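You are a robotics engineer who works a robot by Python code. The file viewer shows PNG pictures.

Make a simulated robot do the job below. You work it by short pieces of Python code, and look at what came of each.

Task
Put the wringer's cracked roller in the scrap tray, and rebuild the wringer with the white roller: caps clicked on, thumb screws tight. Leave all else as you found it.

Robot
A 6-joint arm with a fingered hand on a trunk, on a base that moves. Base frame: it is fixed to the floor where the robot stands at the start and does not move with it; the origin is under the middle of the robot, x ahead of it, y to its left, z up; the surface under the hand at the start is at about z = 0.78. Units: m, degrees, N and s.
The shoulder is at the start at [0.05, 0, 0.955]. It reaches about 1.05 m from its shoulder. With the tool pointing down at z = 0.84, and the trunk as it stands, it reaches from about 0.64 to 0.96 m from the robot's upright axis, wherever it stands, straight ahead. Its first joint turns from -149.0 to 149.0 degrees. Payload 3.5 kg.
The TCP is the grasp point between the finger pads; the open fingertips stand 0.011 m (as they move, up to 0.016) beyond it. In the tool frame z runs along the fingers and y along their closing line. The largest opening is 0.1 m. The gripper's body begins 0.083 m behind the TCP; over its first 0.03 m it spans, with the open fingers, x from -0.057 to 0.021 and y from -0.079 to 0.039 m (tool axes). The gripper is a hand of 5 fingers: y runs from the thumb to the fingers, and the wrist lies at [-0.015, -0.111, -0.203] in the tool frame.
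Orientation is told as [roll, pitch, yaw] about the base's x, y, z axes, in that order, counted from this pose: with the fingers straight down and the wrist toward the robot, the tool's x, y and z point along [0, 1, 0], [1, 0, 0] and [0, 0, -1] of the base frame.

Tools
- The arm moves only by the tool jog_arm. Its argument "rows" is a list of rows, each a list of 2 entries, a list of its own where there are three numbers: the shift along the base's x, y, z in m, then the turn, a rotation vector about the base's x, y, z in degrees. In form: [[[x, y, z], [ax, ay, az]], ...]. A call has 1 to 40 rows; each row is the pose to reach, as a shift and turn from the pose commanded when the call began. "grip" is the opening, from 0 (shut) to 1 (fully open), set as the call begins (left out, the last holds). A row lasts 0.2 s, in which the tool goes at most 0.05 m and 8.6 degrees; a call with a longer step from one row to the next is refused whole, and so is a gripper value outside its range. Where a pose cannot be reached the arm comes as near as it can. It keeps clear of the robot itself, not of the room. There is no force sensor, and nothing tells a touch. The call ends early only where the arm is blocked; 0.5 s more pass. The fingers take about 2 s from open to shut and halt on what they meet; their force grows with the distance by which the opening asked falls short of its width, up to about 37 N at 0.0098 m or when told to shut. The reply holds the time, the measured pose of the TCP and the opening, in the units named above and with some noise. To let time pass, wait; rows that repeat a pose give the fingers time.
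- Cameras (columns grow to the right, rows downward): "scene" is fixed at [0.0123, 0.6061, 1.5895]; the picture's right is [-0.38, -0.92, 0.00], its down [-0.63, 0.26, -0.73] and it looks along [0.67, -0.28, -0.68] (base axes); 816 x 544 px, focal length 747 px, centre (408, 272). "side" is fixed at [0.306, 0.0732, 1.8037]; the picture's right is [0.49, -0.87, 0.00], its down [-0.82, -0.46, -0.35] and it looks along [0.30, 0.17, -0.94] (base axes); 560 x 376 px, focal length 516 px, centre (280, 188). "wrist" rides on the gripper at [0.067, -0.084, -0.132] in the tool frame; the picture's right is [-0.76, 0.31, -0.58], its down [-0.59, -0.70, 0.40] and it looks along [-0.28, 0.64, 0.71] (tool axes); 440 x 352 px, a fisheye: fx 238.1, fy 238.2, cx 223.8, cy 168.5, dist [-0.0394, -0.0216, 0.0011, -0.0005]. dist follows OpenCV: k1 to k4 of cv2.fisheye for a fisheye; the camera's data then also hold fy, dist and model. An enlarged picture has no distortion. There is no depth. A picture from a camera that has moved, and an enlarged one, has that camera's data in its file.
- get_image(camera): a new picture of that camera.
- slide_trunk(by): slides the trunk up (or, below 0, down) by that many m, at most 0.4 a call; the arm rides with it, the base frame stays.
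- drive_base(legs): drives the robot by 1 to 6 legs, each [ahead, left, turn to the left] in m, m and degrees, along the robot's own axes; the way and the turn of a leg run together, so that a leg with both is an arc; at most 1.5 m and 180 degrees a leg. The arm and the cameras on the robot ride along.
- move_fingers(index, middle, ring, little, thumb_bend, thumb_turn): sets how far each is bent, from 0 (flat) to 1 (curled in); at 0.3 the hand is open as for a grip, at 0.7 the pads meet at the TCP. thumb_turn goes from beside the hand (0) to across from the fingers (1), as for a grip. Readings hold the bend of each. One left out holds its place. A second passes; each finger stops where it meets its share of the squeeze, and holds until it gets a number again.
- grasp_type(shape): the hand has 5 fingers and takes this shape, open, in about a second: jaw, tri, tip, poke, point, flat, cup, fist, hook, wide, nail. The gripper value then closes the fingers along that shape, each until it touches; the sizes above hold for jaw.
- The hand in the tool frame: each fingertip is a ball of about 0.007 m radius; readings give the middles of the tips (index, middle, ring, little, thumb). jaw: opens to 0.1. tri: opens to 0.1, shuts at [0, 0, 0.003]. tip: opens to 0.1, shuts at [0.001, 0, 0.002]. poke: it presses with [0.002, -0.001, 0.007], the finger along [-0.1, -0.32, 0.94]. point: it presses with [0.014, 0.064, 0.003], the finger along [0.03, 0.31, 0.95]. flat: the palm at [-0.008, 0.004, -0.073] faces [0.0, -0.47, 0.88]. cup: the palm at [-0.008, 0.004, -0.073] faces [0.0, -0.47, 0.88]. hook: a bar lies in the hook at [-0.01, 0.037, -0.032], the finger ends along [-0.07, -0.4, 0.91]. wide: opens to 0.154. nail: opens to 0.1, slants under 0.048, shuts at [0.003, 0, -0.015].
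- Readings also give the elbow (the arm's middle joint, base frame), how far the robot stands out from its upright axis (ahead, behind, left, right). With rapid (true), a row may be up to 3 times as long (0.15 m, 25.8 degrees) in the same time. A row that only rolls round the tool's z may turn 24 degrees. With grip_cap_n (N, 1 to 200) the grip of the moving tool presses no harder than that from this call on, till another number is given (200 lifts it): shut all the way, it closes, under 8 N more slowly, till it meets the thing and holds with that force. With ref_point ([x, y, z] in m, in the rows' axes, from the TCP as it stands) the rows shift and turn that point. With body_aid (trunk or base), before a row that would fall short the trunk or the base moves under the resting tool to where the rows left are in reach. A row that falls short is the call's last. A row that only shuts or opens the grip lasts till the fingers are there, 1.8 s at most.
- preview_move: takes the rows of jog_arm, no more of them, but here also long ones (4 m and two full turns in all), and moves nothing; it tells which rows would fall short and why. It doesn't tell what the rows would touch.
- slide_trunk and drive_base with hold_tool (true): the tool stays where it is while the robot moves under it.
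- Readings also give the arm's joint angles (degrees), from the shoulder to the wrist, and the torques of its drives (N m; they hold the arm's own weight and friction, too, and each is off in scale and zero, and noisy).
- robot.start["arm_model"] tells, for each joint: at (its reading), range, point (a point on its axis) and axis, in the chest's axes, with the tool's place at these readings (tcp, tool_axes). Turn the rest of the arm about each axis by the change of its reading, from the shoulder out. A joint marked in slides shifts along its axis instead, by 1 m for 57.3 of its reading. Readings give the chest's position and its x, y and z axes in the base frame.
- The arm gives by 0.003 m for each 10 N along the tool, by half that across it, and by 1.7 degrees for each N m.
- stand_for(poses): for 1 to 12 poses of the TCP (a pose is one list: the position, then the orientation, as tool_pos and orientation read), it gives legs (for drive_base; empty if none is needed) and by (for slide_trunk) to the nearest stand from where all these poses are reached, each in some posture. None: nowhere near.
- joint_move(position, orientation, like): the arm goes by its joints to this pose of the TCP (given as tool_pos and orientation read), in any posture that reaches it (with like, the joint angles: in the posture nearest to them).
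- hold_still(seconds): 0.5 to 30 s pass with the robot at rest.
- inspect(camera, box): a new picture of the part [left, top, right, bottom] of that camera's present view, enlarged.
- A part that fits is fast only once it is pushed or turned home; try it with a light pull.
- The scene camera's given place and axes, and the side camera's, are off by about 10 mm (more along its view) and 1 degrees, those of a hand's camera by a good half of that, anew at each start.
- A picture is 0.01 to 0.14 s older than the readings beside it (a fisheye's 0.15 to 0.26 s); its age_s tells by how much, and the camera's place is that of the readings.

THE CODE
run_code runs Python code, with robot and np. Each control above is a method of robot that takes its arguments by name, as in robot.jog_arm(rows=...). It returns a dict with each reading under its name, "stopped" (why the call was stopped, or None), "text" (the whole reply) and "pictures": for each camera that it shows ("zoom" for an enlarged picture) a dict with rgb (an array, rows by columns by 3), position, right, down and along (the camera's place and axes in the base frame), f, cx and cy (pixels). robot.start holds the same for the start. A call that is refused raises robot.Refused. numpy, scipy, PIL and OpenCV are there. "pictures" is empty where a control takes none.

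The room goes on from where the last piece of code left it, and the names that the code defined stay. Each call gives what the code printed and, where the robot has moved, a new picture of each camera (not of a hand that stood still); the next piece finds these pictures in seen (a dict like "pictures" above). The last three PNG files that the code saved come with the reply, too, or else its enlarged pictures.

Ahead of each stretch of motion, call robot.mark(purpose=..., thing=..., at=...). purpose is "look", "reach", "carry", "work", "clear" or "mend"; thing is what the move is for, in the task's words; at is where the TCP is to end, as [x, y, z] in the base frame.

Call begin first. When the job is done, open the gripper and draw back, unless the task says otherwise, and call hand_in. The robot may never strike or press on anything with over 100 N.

Request:
begin()

```text
The code runs in /workdir/runs/start0.
clock: 0.0
tool_pos: [0.722, 0.1771, 1.133]
orientation: [-0.1, 0.0, 0.0]
finger_gap: 0.0996
shape: jaw
bend: [0.3, 0.3, 0.3, 0.3, 0.3, 0.98]
fingertips: [[0.0067, 0.0546, 0.0003], [-0.0112, 0.057, 0.0047], [-0.0285, 0.0568, -0.0002], [-0.0428, 0.0534, -0.0212], [-0.0005, -0.058, 0.0033]]
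joint angles: [-16.0, 123.2, 0.0, 12.4, -9.6, -87.4, 13.4]
joint torques: [-0.21, 18.0, 0.43, 13.97, -0.24, 0.87, 0.04]
elbow: [0.5285, 0.1387, 1.282]
trunk travel left (down, up): [-0.45, 0.26]
robot x, y, heading: [0.0009, -0.0002, 0.4]
stands out: [0.793, 0.31, 0.31, 0.31]
chest position: [0.0019, 0.0007, 0.9547]
chest axes: [[1.0, 0.0, -0.0008], [0.0, 1.0, -0.0011], [0.0008, 0.0011, 1.0]]
at 0 s; pictures: scene, wrist, side
```

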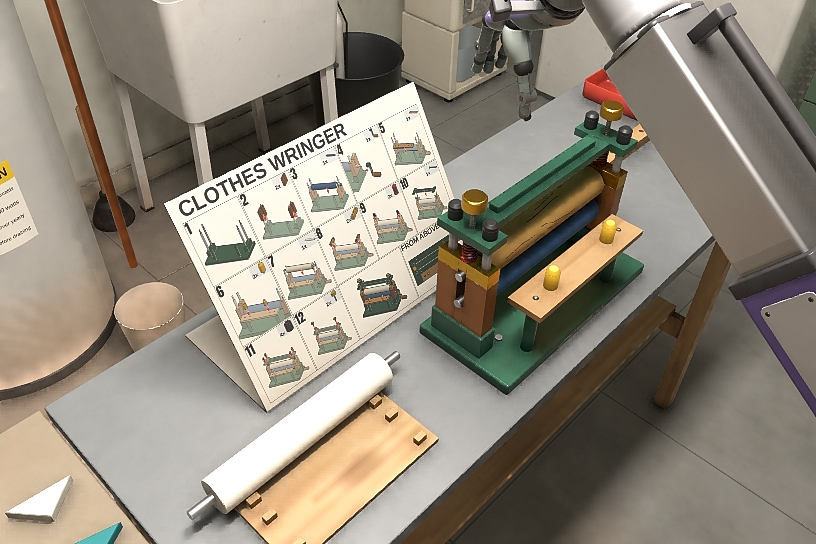

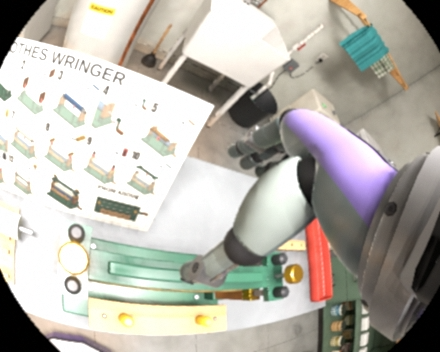

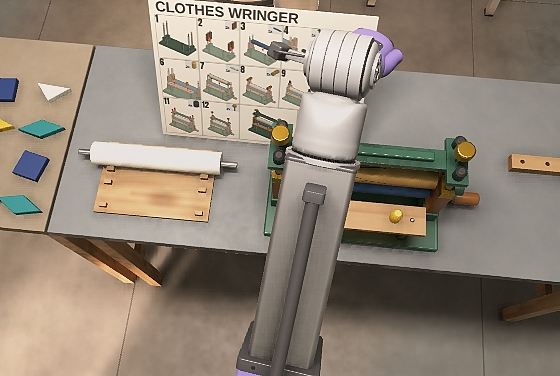

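```python
from PIL import Image
import json
print(robot.start.keys())
print(robot.start['arm_model'])
def zoom(cam, box, name=None):
    r = robot.inspect(camera=cam, box=box)
    p = r['pictures']['zoom']
    if name: Image.fromarray(p['rgb']).save(name)
    return p
z1=zoom('scene',[160,100,320,260],'a.png')
z2=zoom('scene',[290,80,460,250],'b.png')
z3=zoom('scene',[210,230,370,400],'c.png')
print(z1['rgb'].shape, {k:v for k,v in z1.items() if k!='rgb'})
```

```text
dict_keys(['stopped', 'text', 'clock', 'tool_pos', 'orientation', 'finger_gap', 'shape', 'bend', 'fingertips', 'joint angles', 'joint torques', 'elbow', 'trunk travel left (down, up)', 'robot x, y, heading', 'stands out', 'chest position', 'chest axes', 'pictures', 'arm_model'])
{'at': [-16.02, 123.24, 0.0, 12.44, -9.57, -87.36, 13.36], 'range': [[-147.0, 147.0], [38.0, 138.0], [0.0, 0.0], [0.0, 19.0], [-164.0, 164.0], [-115.0, 115.0], [-172.0, 172.0]], 'point': [[0.0493, -0.0009, -0.1296], [0.0492, -0.001, 0.0004], [0.3385, 0.0819, 0.198], [0.529, 0.1365, 0.3282], [0.529, 0.1365, 0.3282], [0.6093, 0.1595, 0.3831], [0.6485, 0.1596, 0.3312]], 'axis': [[0.0008, 0.0011, -1.0], [0.276, -0.9612, -0.0008], [0.0, 0.0, 0.0], [0.8035, 0.2303, 0.549], [0.8035, 0.2303, 0.549], [0.1845, -0.9731, 0.1381], [0.6025, 0.001, -0.7982]], 'slides': [False, False, False, True, False, False, False], 'tcp': [0.7207, 0.1747, 0.1802], 'tool_axes': [[-0.0001, 1.0, 0.0012], [1.0, 0.0001, 0.0008], [0.0008, 0.0012, -1.0]]}
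(544, 816, 3) {'position': array([0.0123, 0.6061, 1.5895]), 'right': array([-0.3831, -0.9237,  0.    ]), 'down': array([-0.6314,  0.2619, -0.7299]), 'along': array([ 0.6742, -0.2797, -0.6836]), 'f': 2540.9, 'cx': 979.2, 'cy': 584.8, 'age_s': 0.086}
at 0 s; pictures: a.png, b.png, c.png
```

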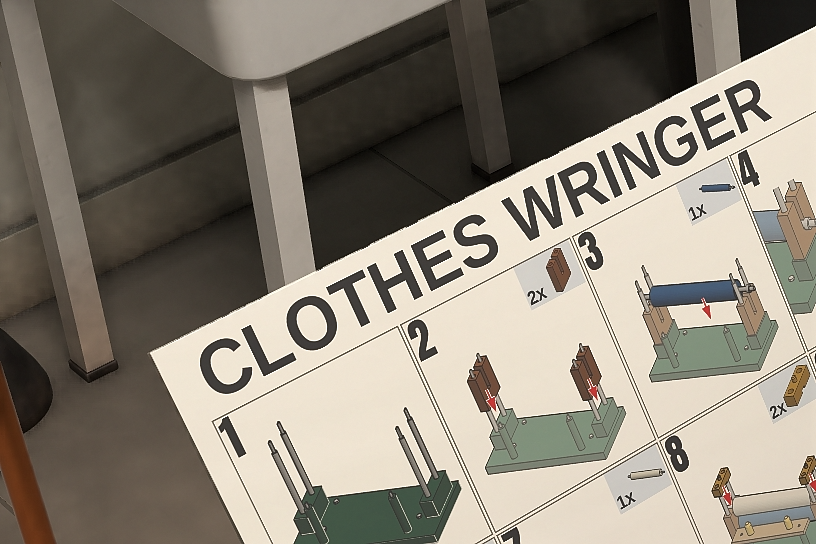

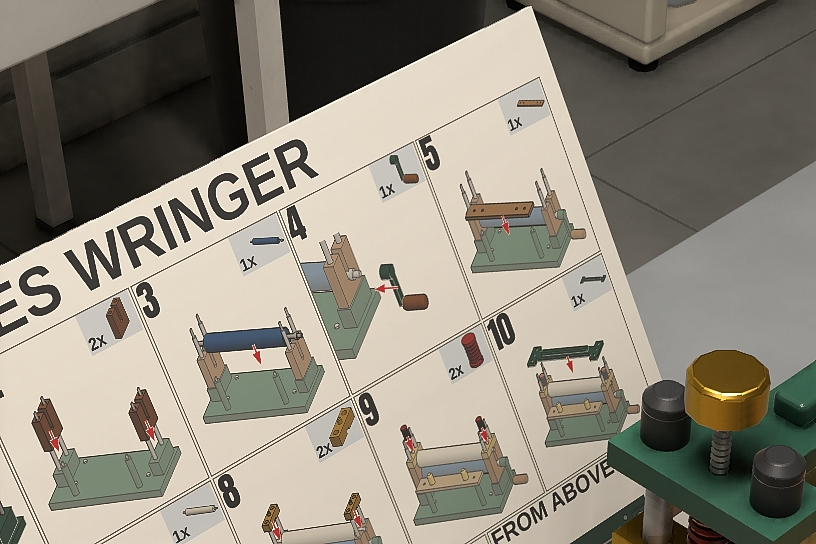

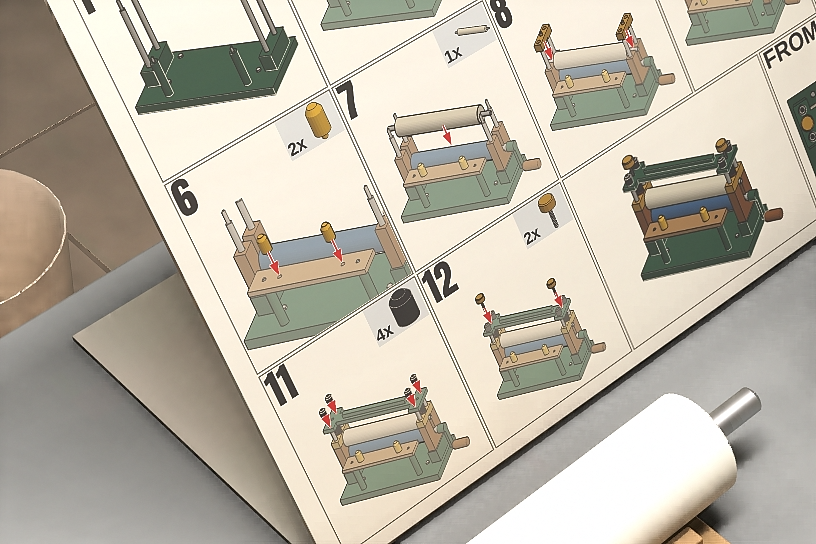

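```python
z1=zoom('scene',[400,160,580,340],'a.png')
z2=zoom('scene',[540,70,690,220],'b.png')
z3=zoom('scene',[400,80,700,400],'c.png')
```

```text
at 0 s; pictures: a.png, b.png, c.png
```

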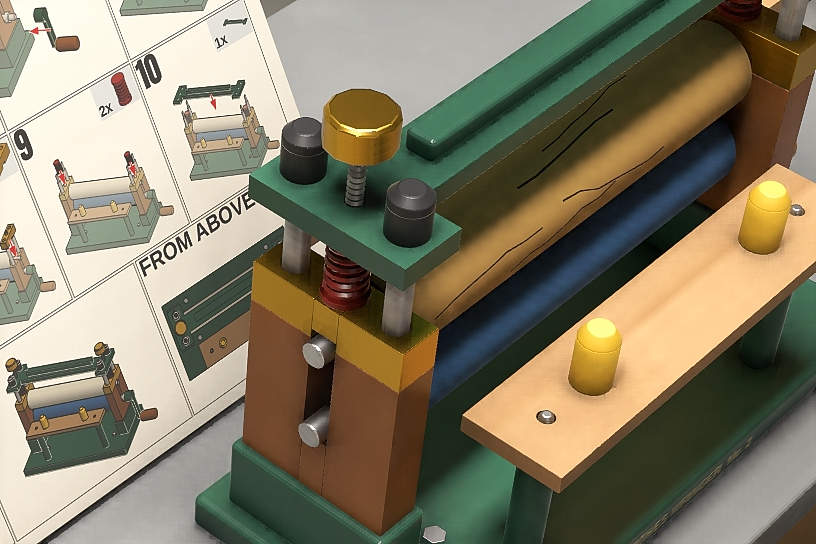

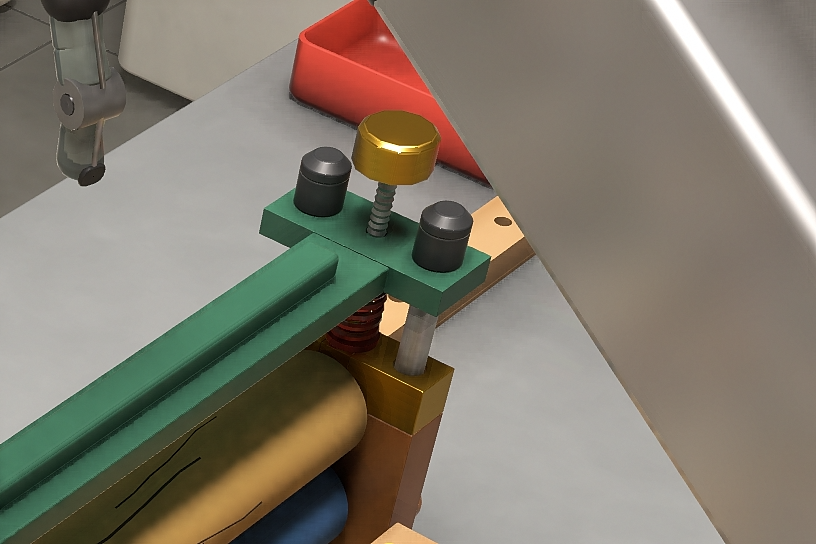

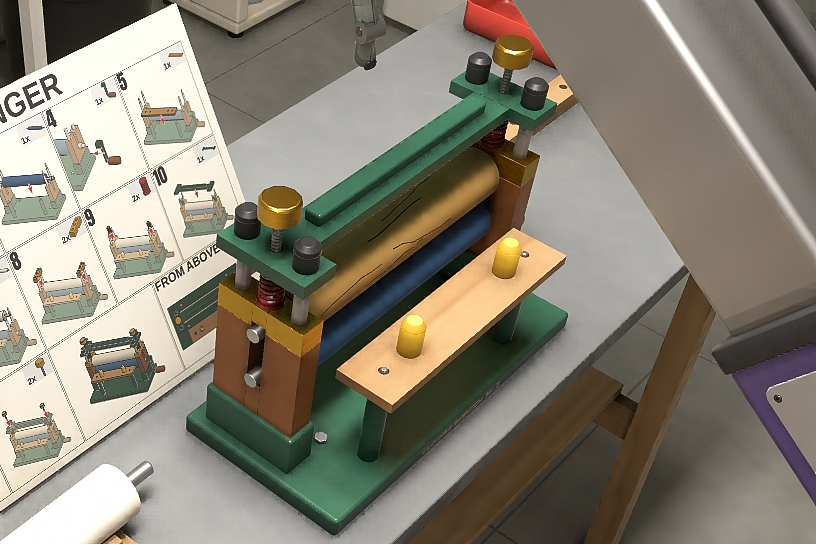

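```python
z1=zoom('scene',[265,215,385,300],'a.png')
z2=zoom('scene',[345,165,465,250],'b.png')
z3=zoom('scene',[250,285,385,395],'c.png')
```

```text
at 0 s; pictures: a.png, b.png, c.png
```

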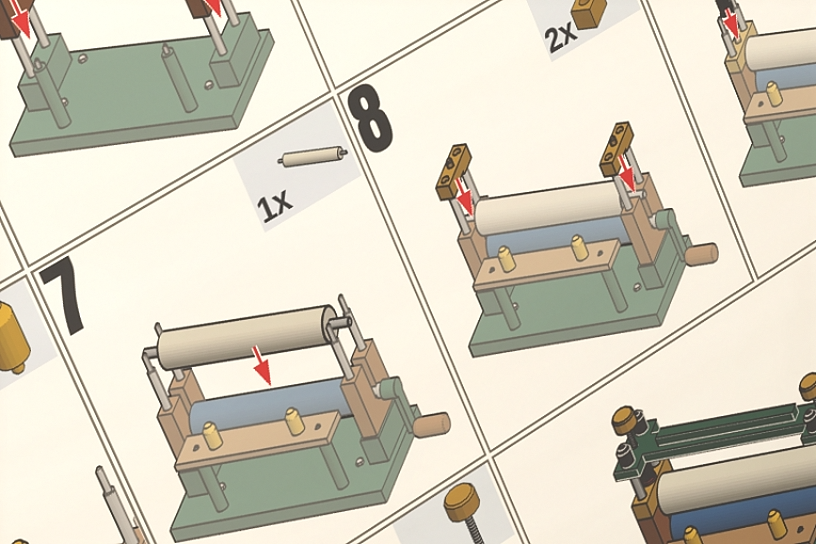

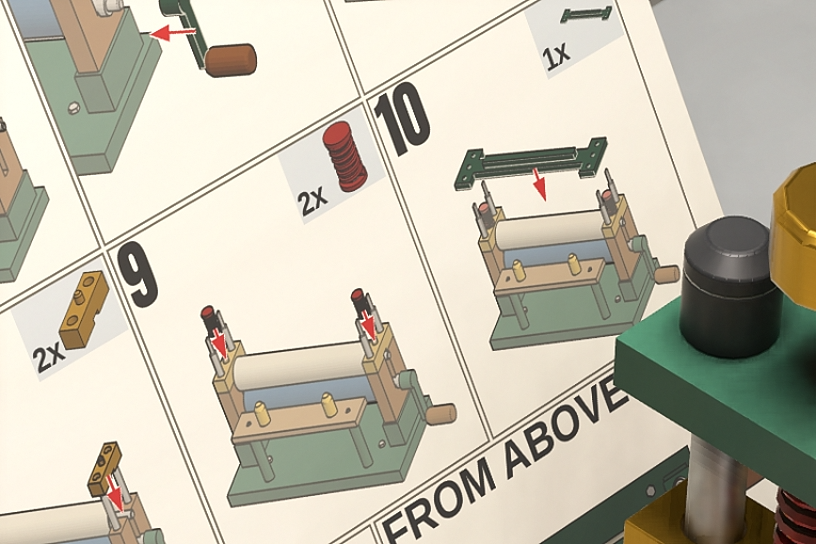

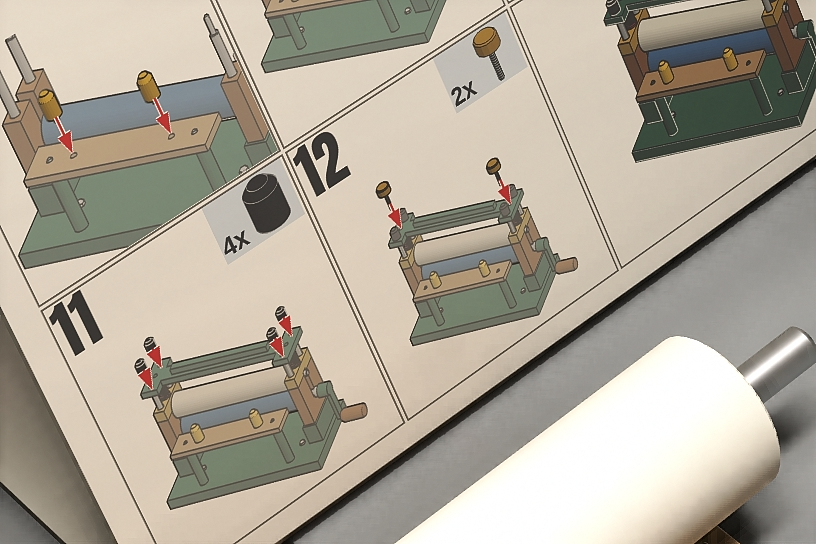

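```python
z1=zoom('side',[400,110,560,240],'a.png')
z2=zoom('side',[230,100,400,250],'b.png')
z3=zoom('side',[60,110,260,240],'c.png')
```

```text
at 0 s; pictures: a.png, b.png, c.png
```

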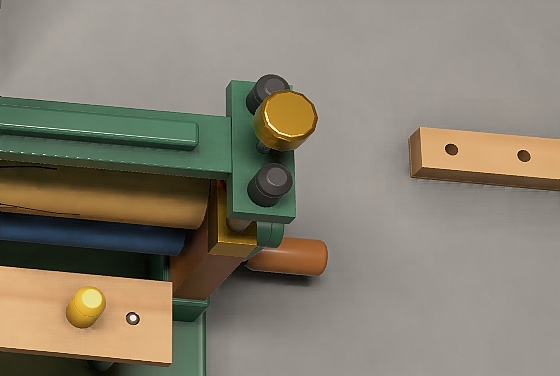

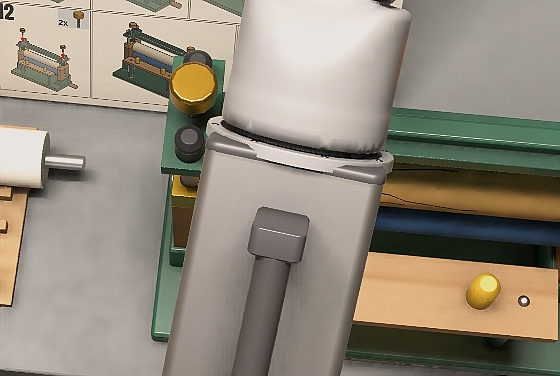

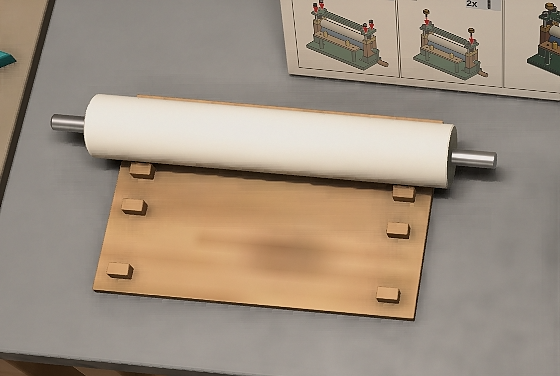

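```python
z1=zoom('wrist',[220,190,380,330],'a.png')
z2=zoom('wrist',[0,190,160,340],'b.png')
z3=zoom('wrist',[60,150,200,260],'c.png')
for k,p in robot.start['pictures'].items(): print(k,{a:b for a,b in p.items() if a!='rgb'})
print({a:b for a,b in z1.items() if a!='rgb'})
```

```text
scene {'position': array([0.0123, 0.6061, 1.5895]), 'right': array([-0.3831, -0.9237,  0.    ]), 'down': array([-0.6314,  0.2619, -0.7299]), 'along': array([ 0.6742, -0.2797, -0.6836]), 'f': 747.3, 'cx': 408.0, 'cy': 272.0, 'age_s': 0.086}
wrist {'position': array([0.6378, 0.2444, 1.2649]), 'right': array([ 0.3074, -0.7567,  0.5771]), 'down': array([-0.7032, -0.5891, -0.3979]), 'along': array([ 0.6411, -0.2834, -0.7132]), 'f': 238.1, 'cx': 223.8, 'cy': 168.5, 'fy': 238.2, 'dist': array([-0.0394, -0.0216,  0.0011, -0.0005]), 'model': 'fisheye', 'age_s': 0.216}
side {'position': array([0.306 , 0.0732, 1.8037]), 'right': array([ 0.4894, -0.872 ,  0.    ]), 'down': array([-0.8174, -0.4587, -0.3485]), 'along': array([ 0.3039,  0.1706, -0.9373]), 'f': 516.5, 'cx': 280.0, 'cy': 188.0, 'age_s': 0.065}
{'position': array([0.6378, 0.2444, 1.2649]), 'right': array([ 0.3074, -0.7567,  0.5771]), 'down': array([-0.7032, -0.5891, -0.3979]), 'along': array([ 0.6411, -0.2834, -0.7132]), 'f': 394.6, 'cx': 7.5, 'cy': -21.4, 'age_s': 0.216}
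at 0 s; pictures: a.png, b.png, c.png
```

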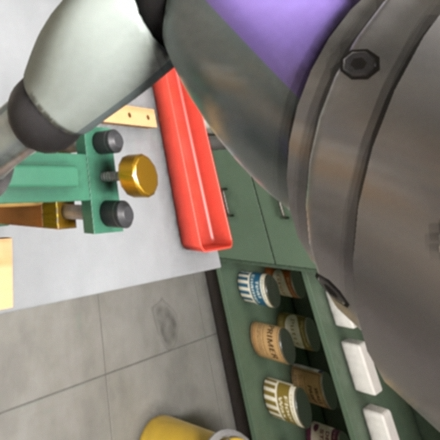

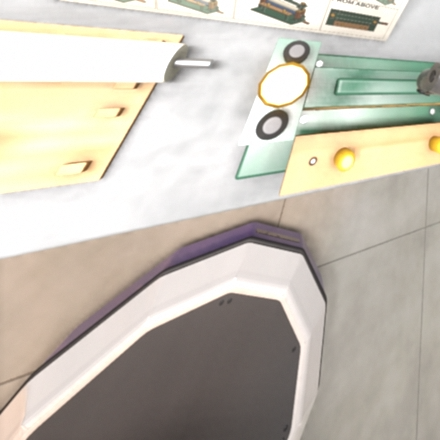

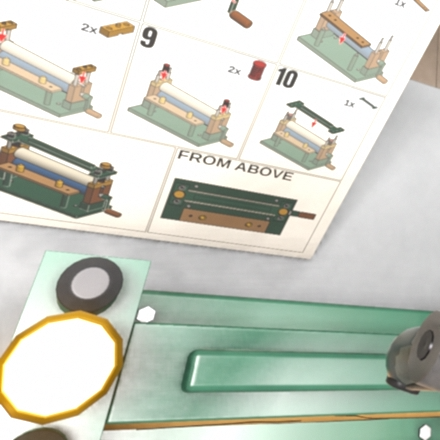

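```python
import cv2
from PIL import ImageDraw
from scipy.spatial.transform import Rotation as Rot
from scipy.optimize import least_squares
np.set_printoptions(precision=4, suppress=True, linewidth=150)
def camR(p):
    R=np.array([p['right'],p['down'],p['along']],float)
    U,_,Vt=np.linalg.svd(R); return U@Vt
def ray(p,u,v):
    if p.get('model')=='fisheye':
        K=np.array([[p['f'],0,p['cx']],[0,p['fy'],p['cy']],[0,0,1]])
        x=cv2.fisheye.undistortPoints(np.array([[[u,v]]],float),K,np.array(p['dist'],float))[0,0]
        d=np.array([x[0],x[1],1])
    else: d=np.array([(u-p['cx'])/p['f'],(v-p['cy'])/p['f'],1])
    d=camR(p).T@d
    return np.array(p['position'],float), d/np.linalg.norm(d)
def proj(p,X):
    X=np.atleast_2d(X); c=(X-np.array(p['position']))@camR(p).T
    if p.get('model')=='fisheye':
        r=np.hypot(c[:,0],c[:,1]); th=np.arctan2(r,c[:,2]); k=p['dist']
        td=th*(1+k[0]*th**2+k[1]*th**4+k[2]*th**6+k[3]*th**8)
        o=np.c_[p['f']*td*c[:,0]/r+p['cx'],p['fy']*td*c[:,1]/r+p['cy']]
    else: o=np.c_[p['f']*c[:,0]/c[:,2]+p['cx'],p['f']*c[:,1]/c[:,2]+p['cy']]
    return o
def tri(rays):
    A=np.zeros((3,3));b=np.zeros(3)
    for o,d in rays:
        M=np.eye(3)-np.outer(d,d);A+=M;b+=M@o
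    X=np.linalg.solve(A,b)
    return X,[np.linalg.norm(np.cross(X-o,d)) for o,d in rays]
def onz(p,u,v,z):
    o,d=ray(p,u,v); return o+d*(z-o[2])/d[2]
def grid(p,name,scale=1,step=50,crop=None):
    im=Image.fromarray(p['rgb']); x0=y0=0
    if crop: im=im.crop(crop); x0,y0=crop[:2]
    im=im.resize((int(im.width*scale),int(im.height*scale)),Image.BICUBIC); d=ImageDraw.Draw(im)
    if step:
        for x in range(int(np.ceil(x0/step)*step),int(x0+im.width/scale),step):
            X=(x-x0)*scale; d.line([(X,0),(X,8)],fill=(255,0,255)); d.text((X+2,8),str(x),fill=(255,0,255))
            for y in range(int(np.ceil(y0/step)*step),int(y0+im.height/scale),step):
                Y=(y-y0)*scale; d.line([(X-2,Y),(X+2,Y)],fill=(255,0,255)); d.line([(X,Y-2),(X,Y+2)],fill=(255,0,255))
        for y in range(int(np.ceil(y0/step)*step),int(y0+im.height/scale),step):
            d.text((2,(y-y0)*scale),str(y),fill=(255,0,255))
    im.save(name)
Z={}
Z['scL']=zoom('scene',[410,180,546,271]); grid(Z['scL'],'a.png',1.5)
Z['scR']=zoom('scene',[545,92,681,183]); grid(Z['scR'],'b.png',1.5)
Z['scL2']=zoom('scene',[410,255,546,346]); grid(Z['scL2'],'c.png',1.5)
```

```text
at 0 s; pictures: a.png, b.png, c.png
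```

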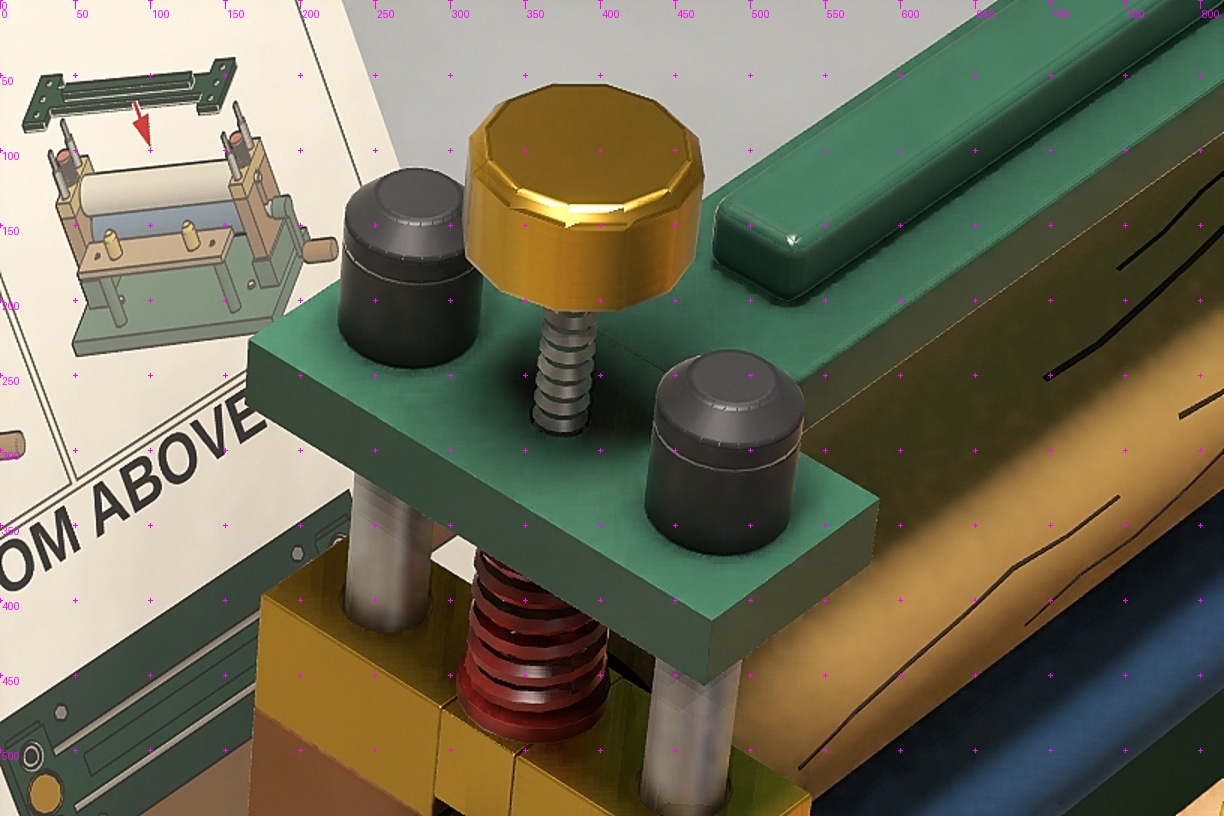

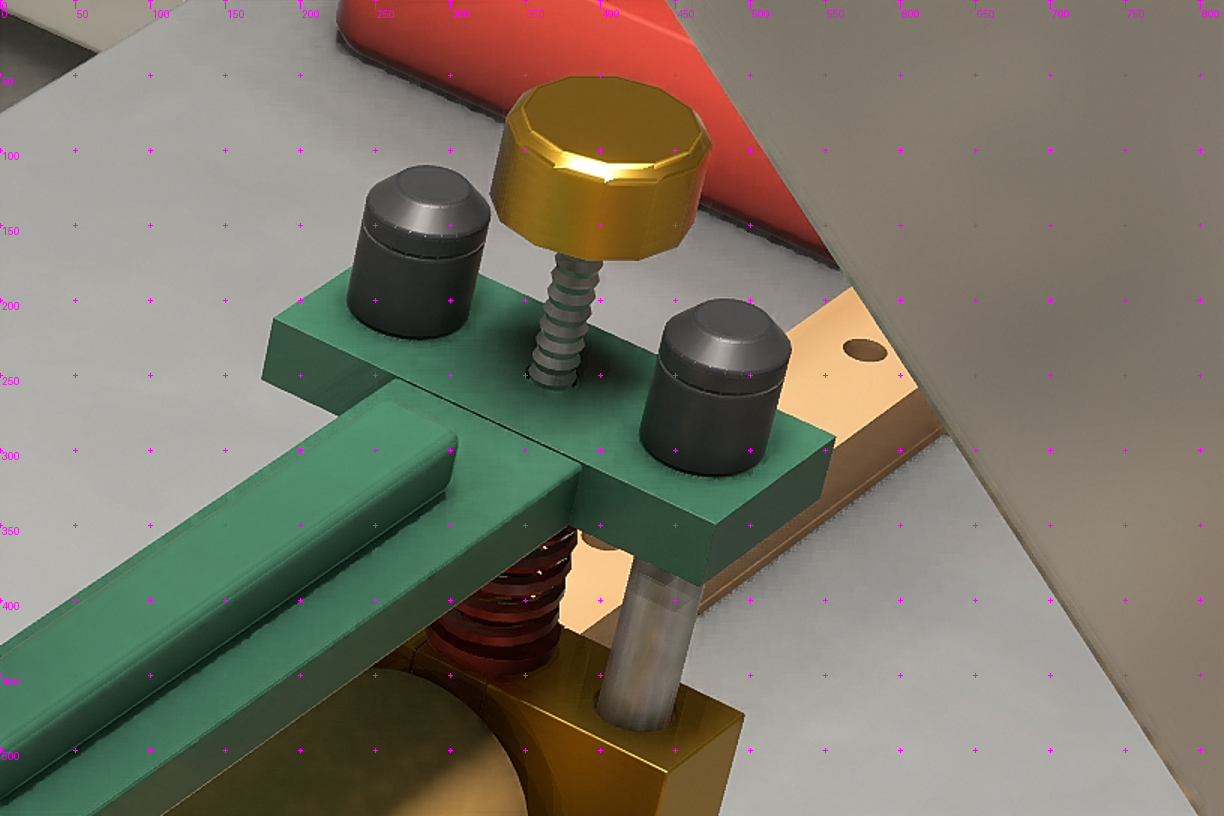

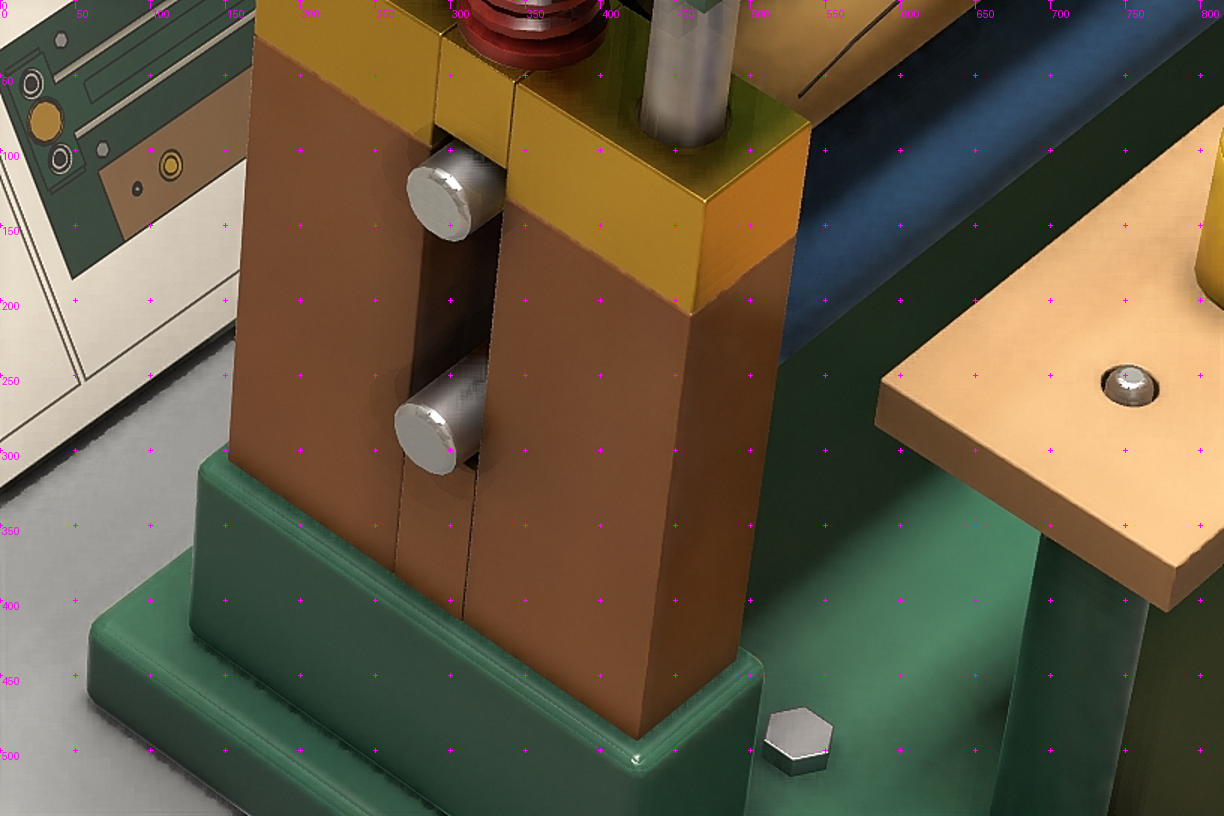

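```python
Z['siL']=zoom('side',[235,112,328,175]); grid(Z['siL'],'a.png',2)
Z['siR']=zoom('side',[410,128,503,191]); grid(Z['siR'],'b.png',2)
Z['siR2']=zoom('side',[375,180,490,262]); grid(Z['siR2'],'c.png',2)
```

```text
at 0 s; pictures: a.png, b.png, c.png
```

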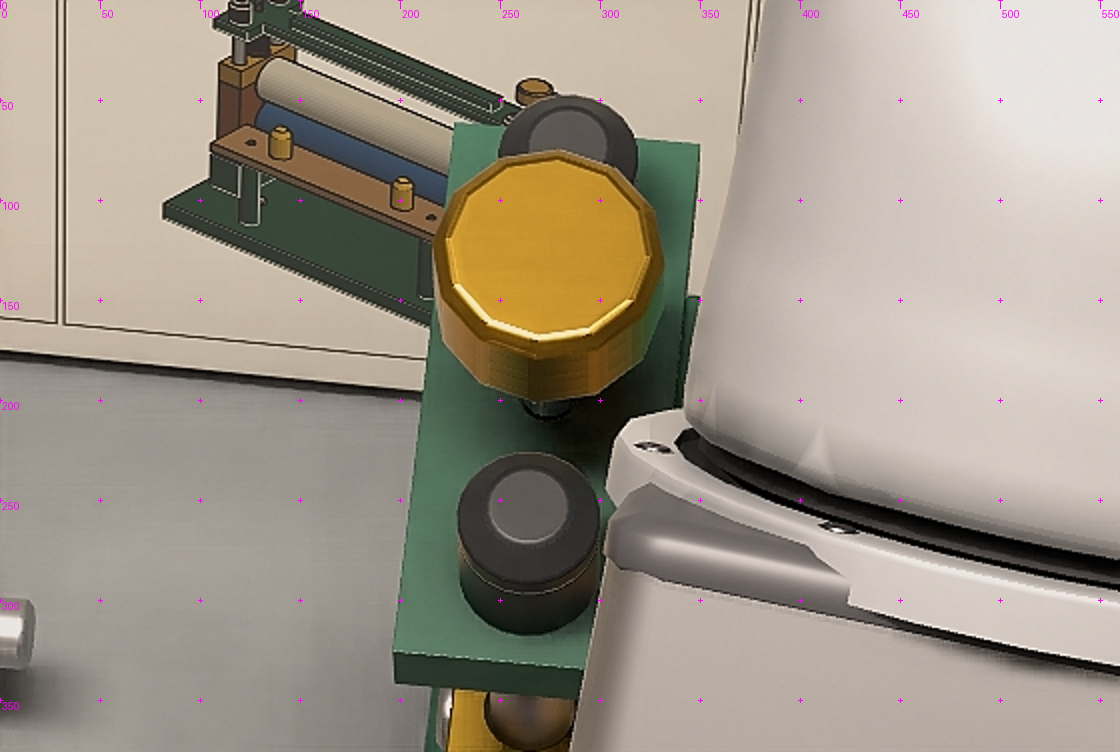

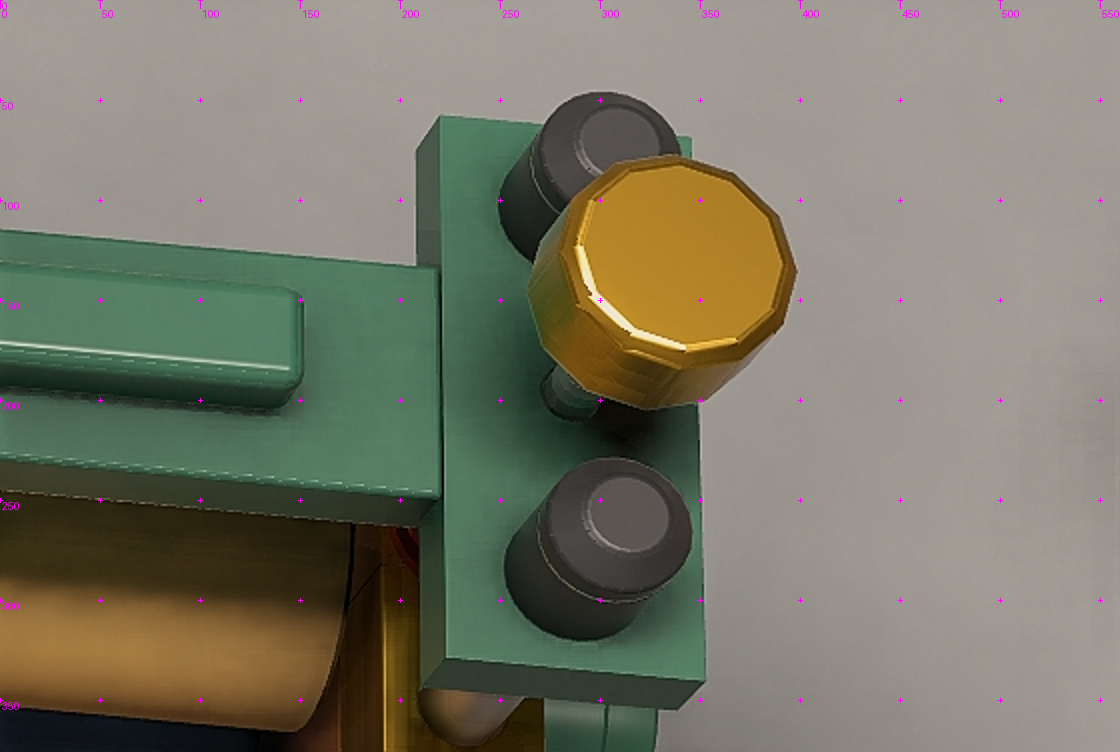

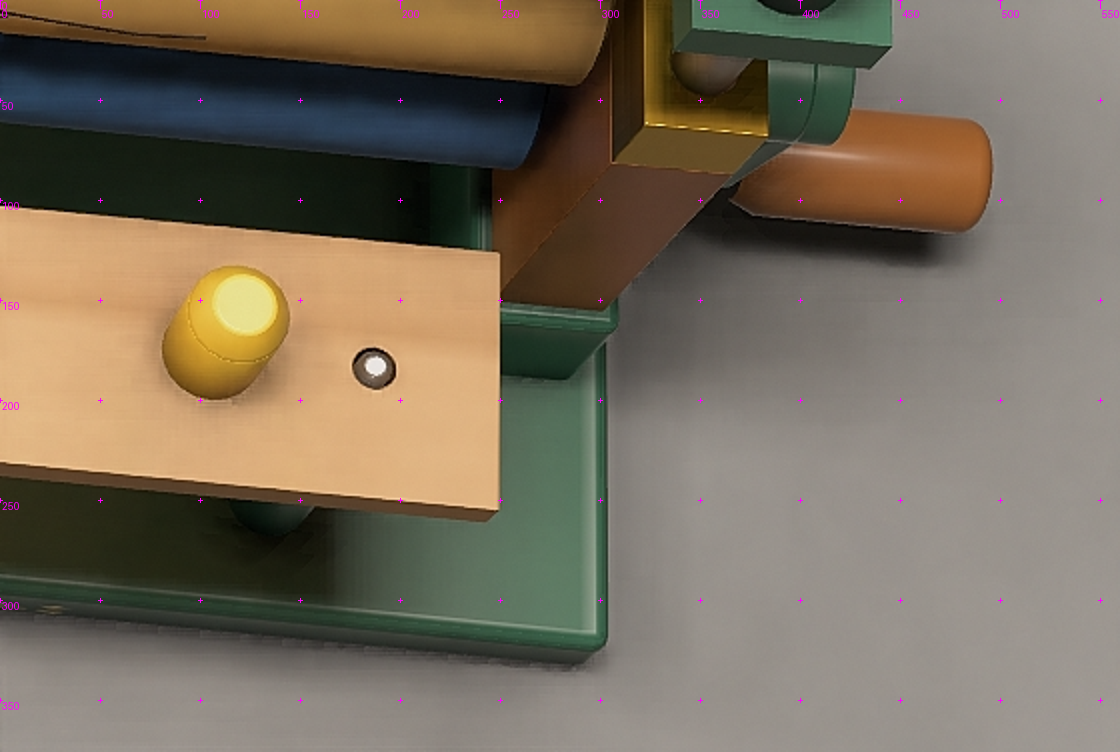

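```python
OBS={} # name -> list of (pic,u,v)
def ob(name,pic,x,y,s=1):
    OBS.setdefault(name,[]).append((pic,x/s,y/s))
# scene
ob('knobL','scL',587,146,1.5); ob('capLF','scL',416,196,1.5); ob('capLN','scL',731,376,1.5)
ob('barL_of','scL',250,339,1.5); ob('barL_on','scL',711,620,1.5); ob('barL_in','scL',879,497,1.5); ob('barL_on_b','scL',707,684,1.5)
ob('holeL','scL',559,418,1.5)
ob('knobR','scR',608,121,1.5); ob('capRF','scR',433,186,1.5); ob('capRN','scR',732,319,1.5)
ob('barR_if','scR',274,319,1.5); ob('barR_in','scR',715,523,1.5); ob('barR_on','scR',835,437,1.5); ob('barR_in_b','scR',700,586,1.5); ob('barR_if_b','scR',262,378,1.5)
ob('blkR_in','scR',667,771,1.5); ob('blkR_on','scR',744,715,1.5); ob('holeR','scR',552,376,1.5)
ob('neckR_n','scR',581,465,1.5)
# side
ob('knobL','siL',549,248,2); ob('capLN','siL',529,504,2); ob('capLF','siL',568,144,2)
ob('barL_of','siL',455,124,2); ob('barL_on','siL',394,652,2); ob('barL_on_b','siL',395,683,2); ob('barL_if','siL',700,144,2)
ob('knobR','siR',680,256,2); ob('capRF','siR',620,140,2); ob('capRN','siR',628,513,2)
ob('barR_if','siR',441,115,2); ob('barR_in','siR',446,657,2); ob('barR_on','siR',705,680,2); ob('barR_in_b','siR',419,687,2); ob('barR_if_b','siR',416,150,2); ob('barR_of','siR',692,138,2)
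ob('neckR_n','siR',441,496,2); ob('holeR','siR',570,392,2)
ob('blkR_in','siR2',644,125,2); ob('blkR_on','siR2',768,134,2)
for n,l in OBS.items():
    if len(l)>1:
        X,e=tri([ray(Z[k],u,v) for k,u,v in l]); print(n,X,np.round(e,4))
```

```text
knobL [0.6375 0.2585 1.046 ] [0.0018 0.0018]
capLF [0.6636 0.27   1.0223] [0.002 0.002]
capLN [0.6124 0.2476 1.0219] [0.0021 0.0021]
barL_of [0.6688 0.2918 0.9997] [0.0022 0.0022]
barL_on [0.5926 0.2585 0.9982] [0.0024 0.0024]
barL_on_b [0.5923 0.2584 0.9871] [0.0023 0.0023]
knobR [ 0.7617 -0.0187  1.0387] [0.001 0.001]
capRF [ 0.7879 -0.0075  1.0153] [0.0006 0.0006]
capRN [ 0.7361 -0.0301  1.0146] [0.0011 0.0011]
barR_if [0.7933 0.0146 0.9921] [0.001 0.001]
barR_in [ 0.7161 -0.019   0.9913] [0.0014 0.0014]
barR_on [ 0.7313 -0.0525  0.9899] [0.0012 0.0012]
barR_in_b [ 0.7158 -0.0188  0.9796] [0.0014 0.0014]
barR_if_b [0.7932 0.0148 0.9809] [0.0012 0.0012]
blkR_in [ 0.7192 -0.0244  0.9395] [0.0018 0.0018]
blkR_on [ 0.7296 -0.0465  0.938 ] [0.0014 0.0014]
holeR [ 0.7621 -0.0188  0.9915] [0.0011 0.0011]
neckR_n [ 0.7385 -0.0089  0.9911] [0.0013 0.0013]
at 0 s; pictures: none, as the robot has not moved
```

```python
Z['scW']=zoom('scene',[170,335,470,544]); grid(Z['scW'],'a.png',1.5)
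Z['siW']=zoom('side',[60,120,260,240]); grid(Z['siW'],'b.png',2)
Z['scB']=zoom('scene',[480,200,660,400]); grid(Z['scB'],'c.png',1.5)
```

```text
at 0 s; pictures: a.png, b.png, c.png
```

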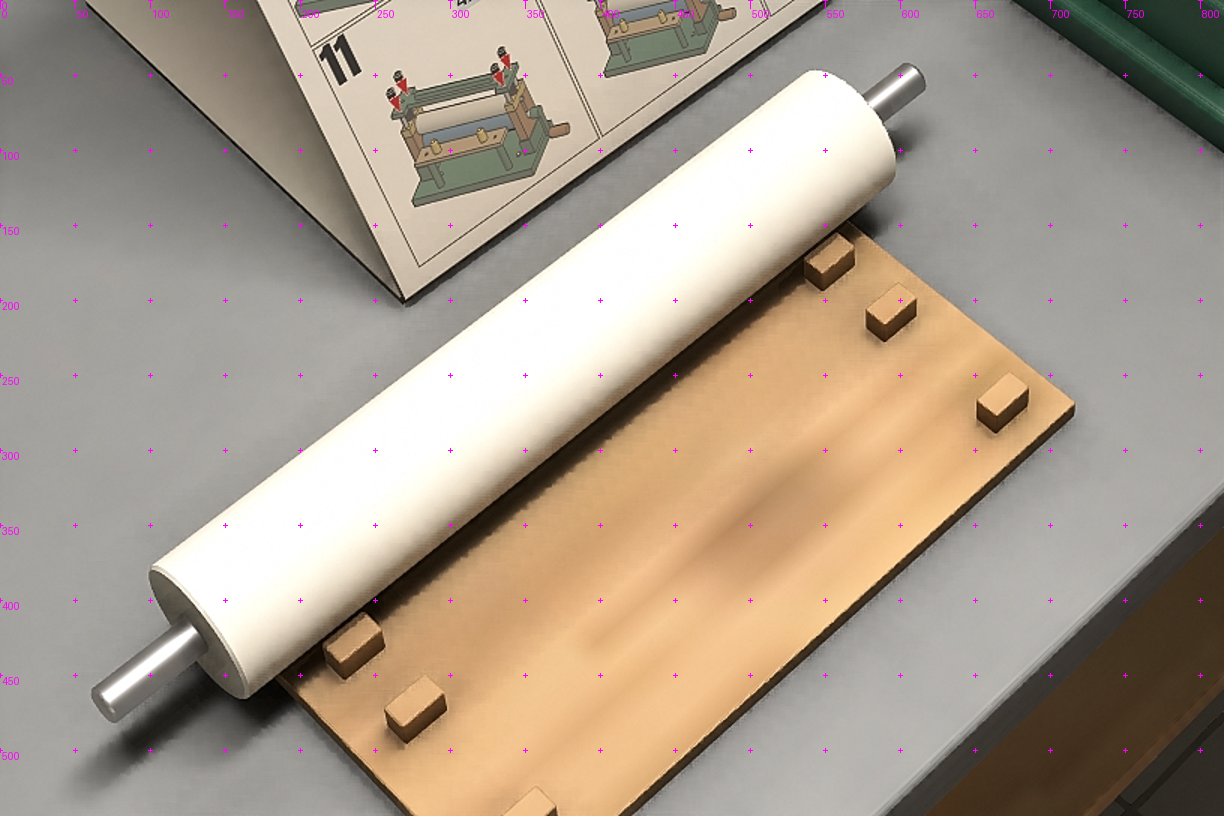

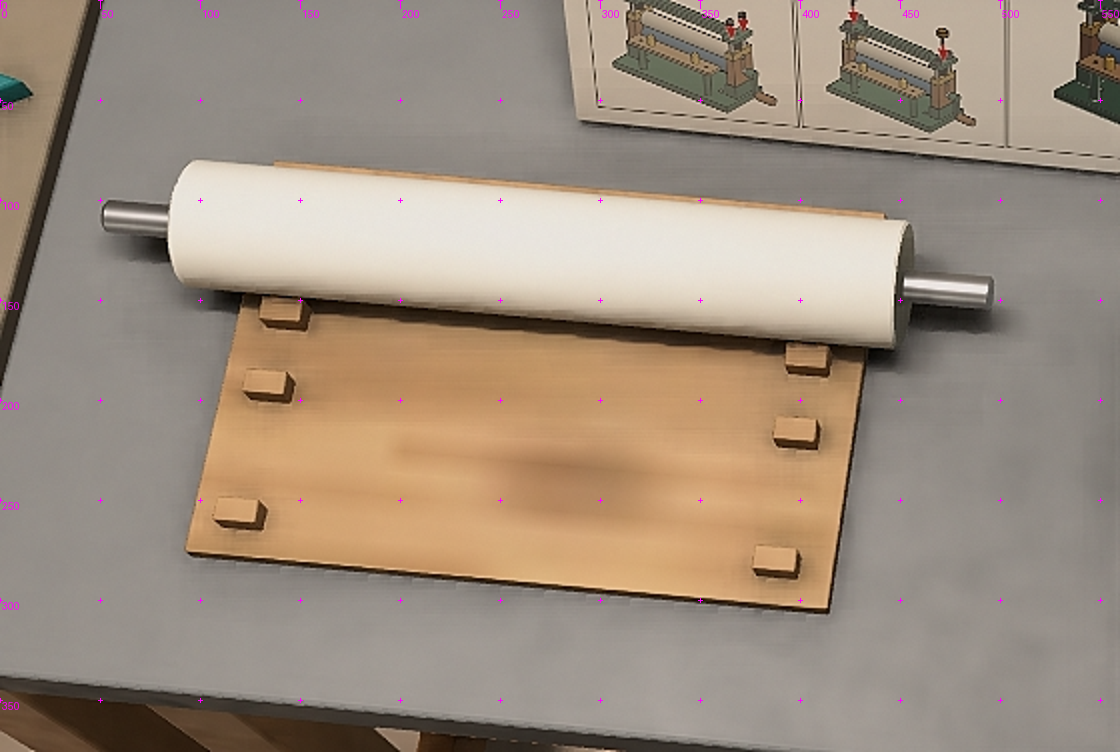

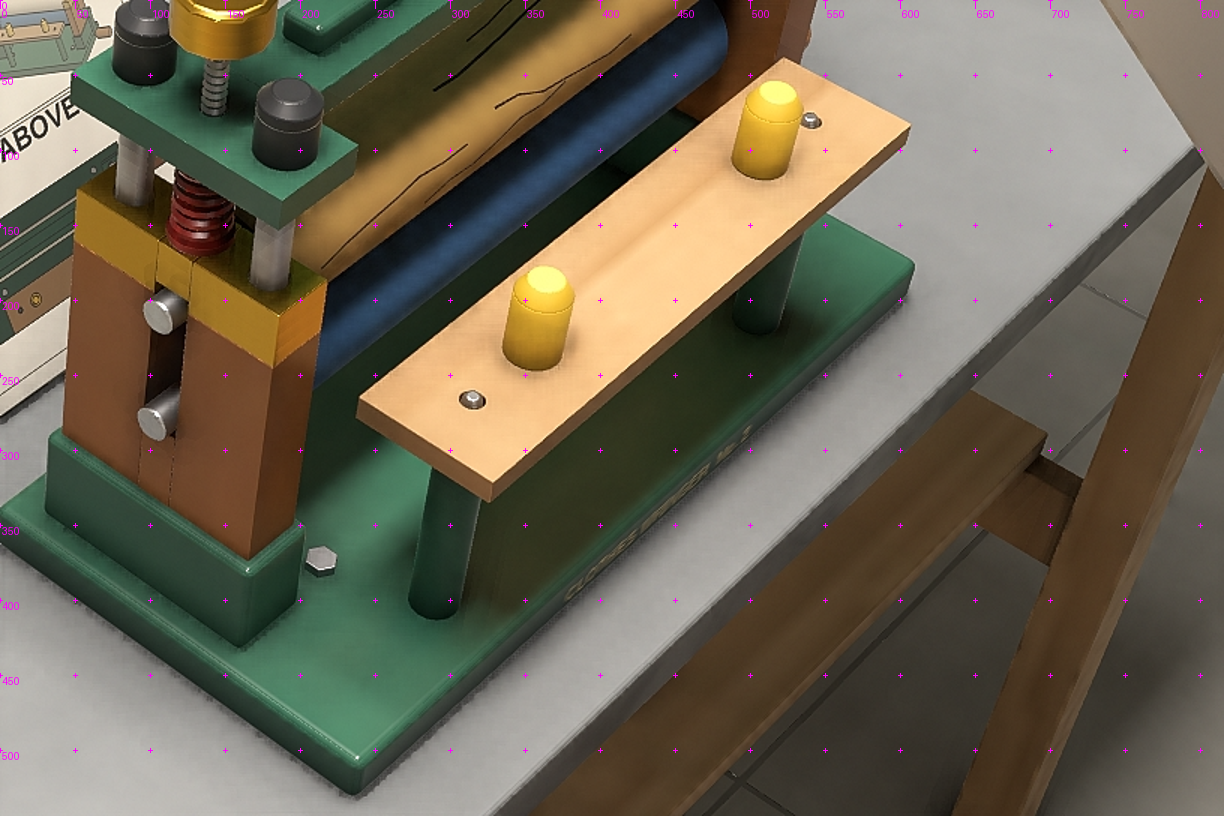

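```python
Z['w0L']=zoom('wrist',[35,215,115,300]); grid(Z['w0L'],'a.png',2)
Z['w0R']=zoom('wrist',[255,228,335,308]); grid(Z['w0R'],'b.png',2)
Z['w0B']=zoom('wrist',[160,250,260,345]); grid(Z['w0B'],'c.png',2)
```

```text
at 0 s; pictures: a.png, b.png, c.png
```

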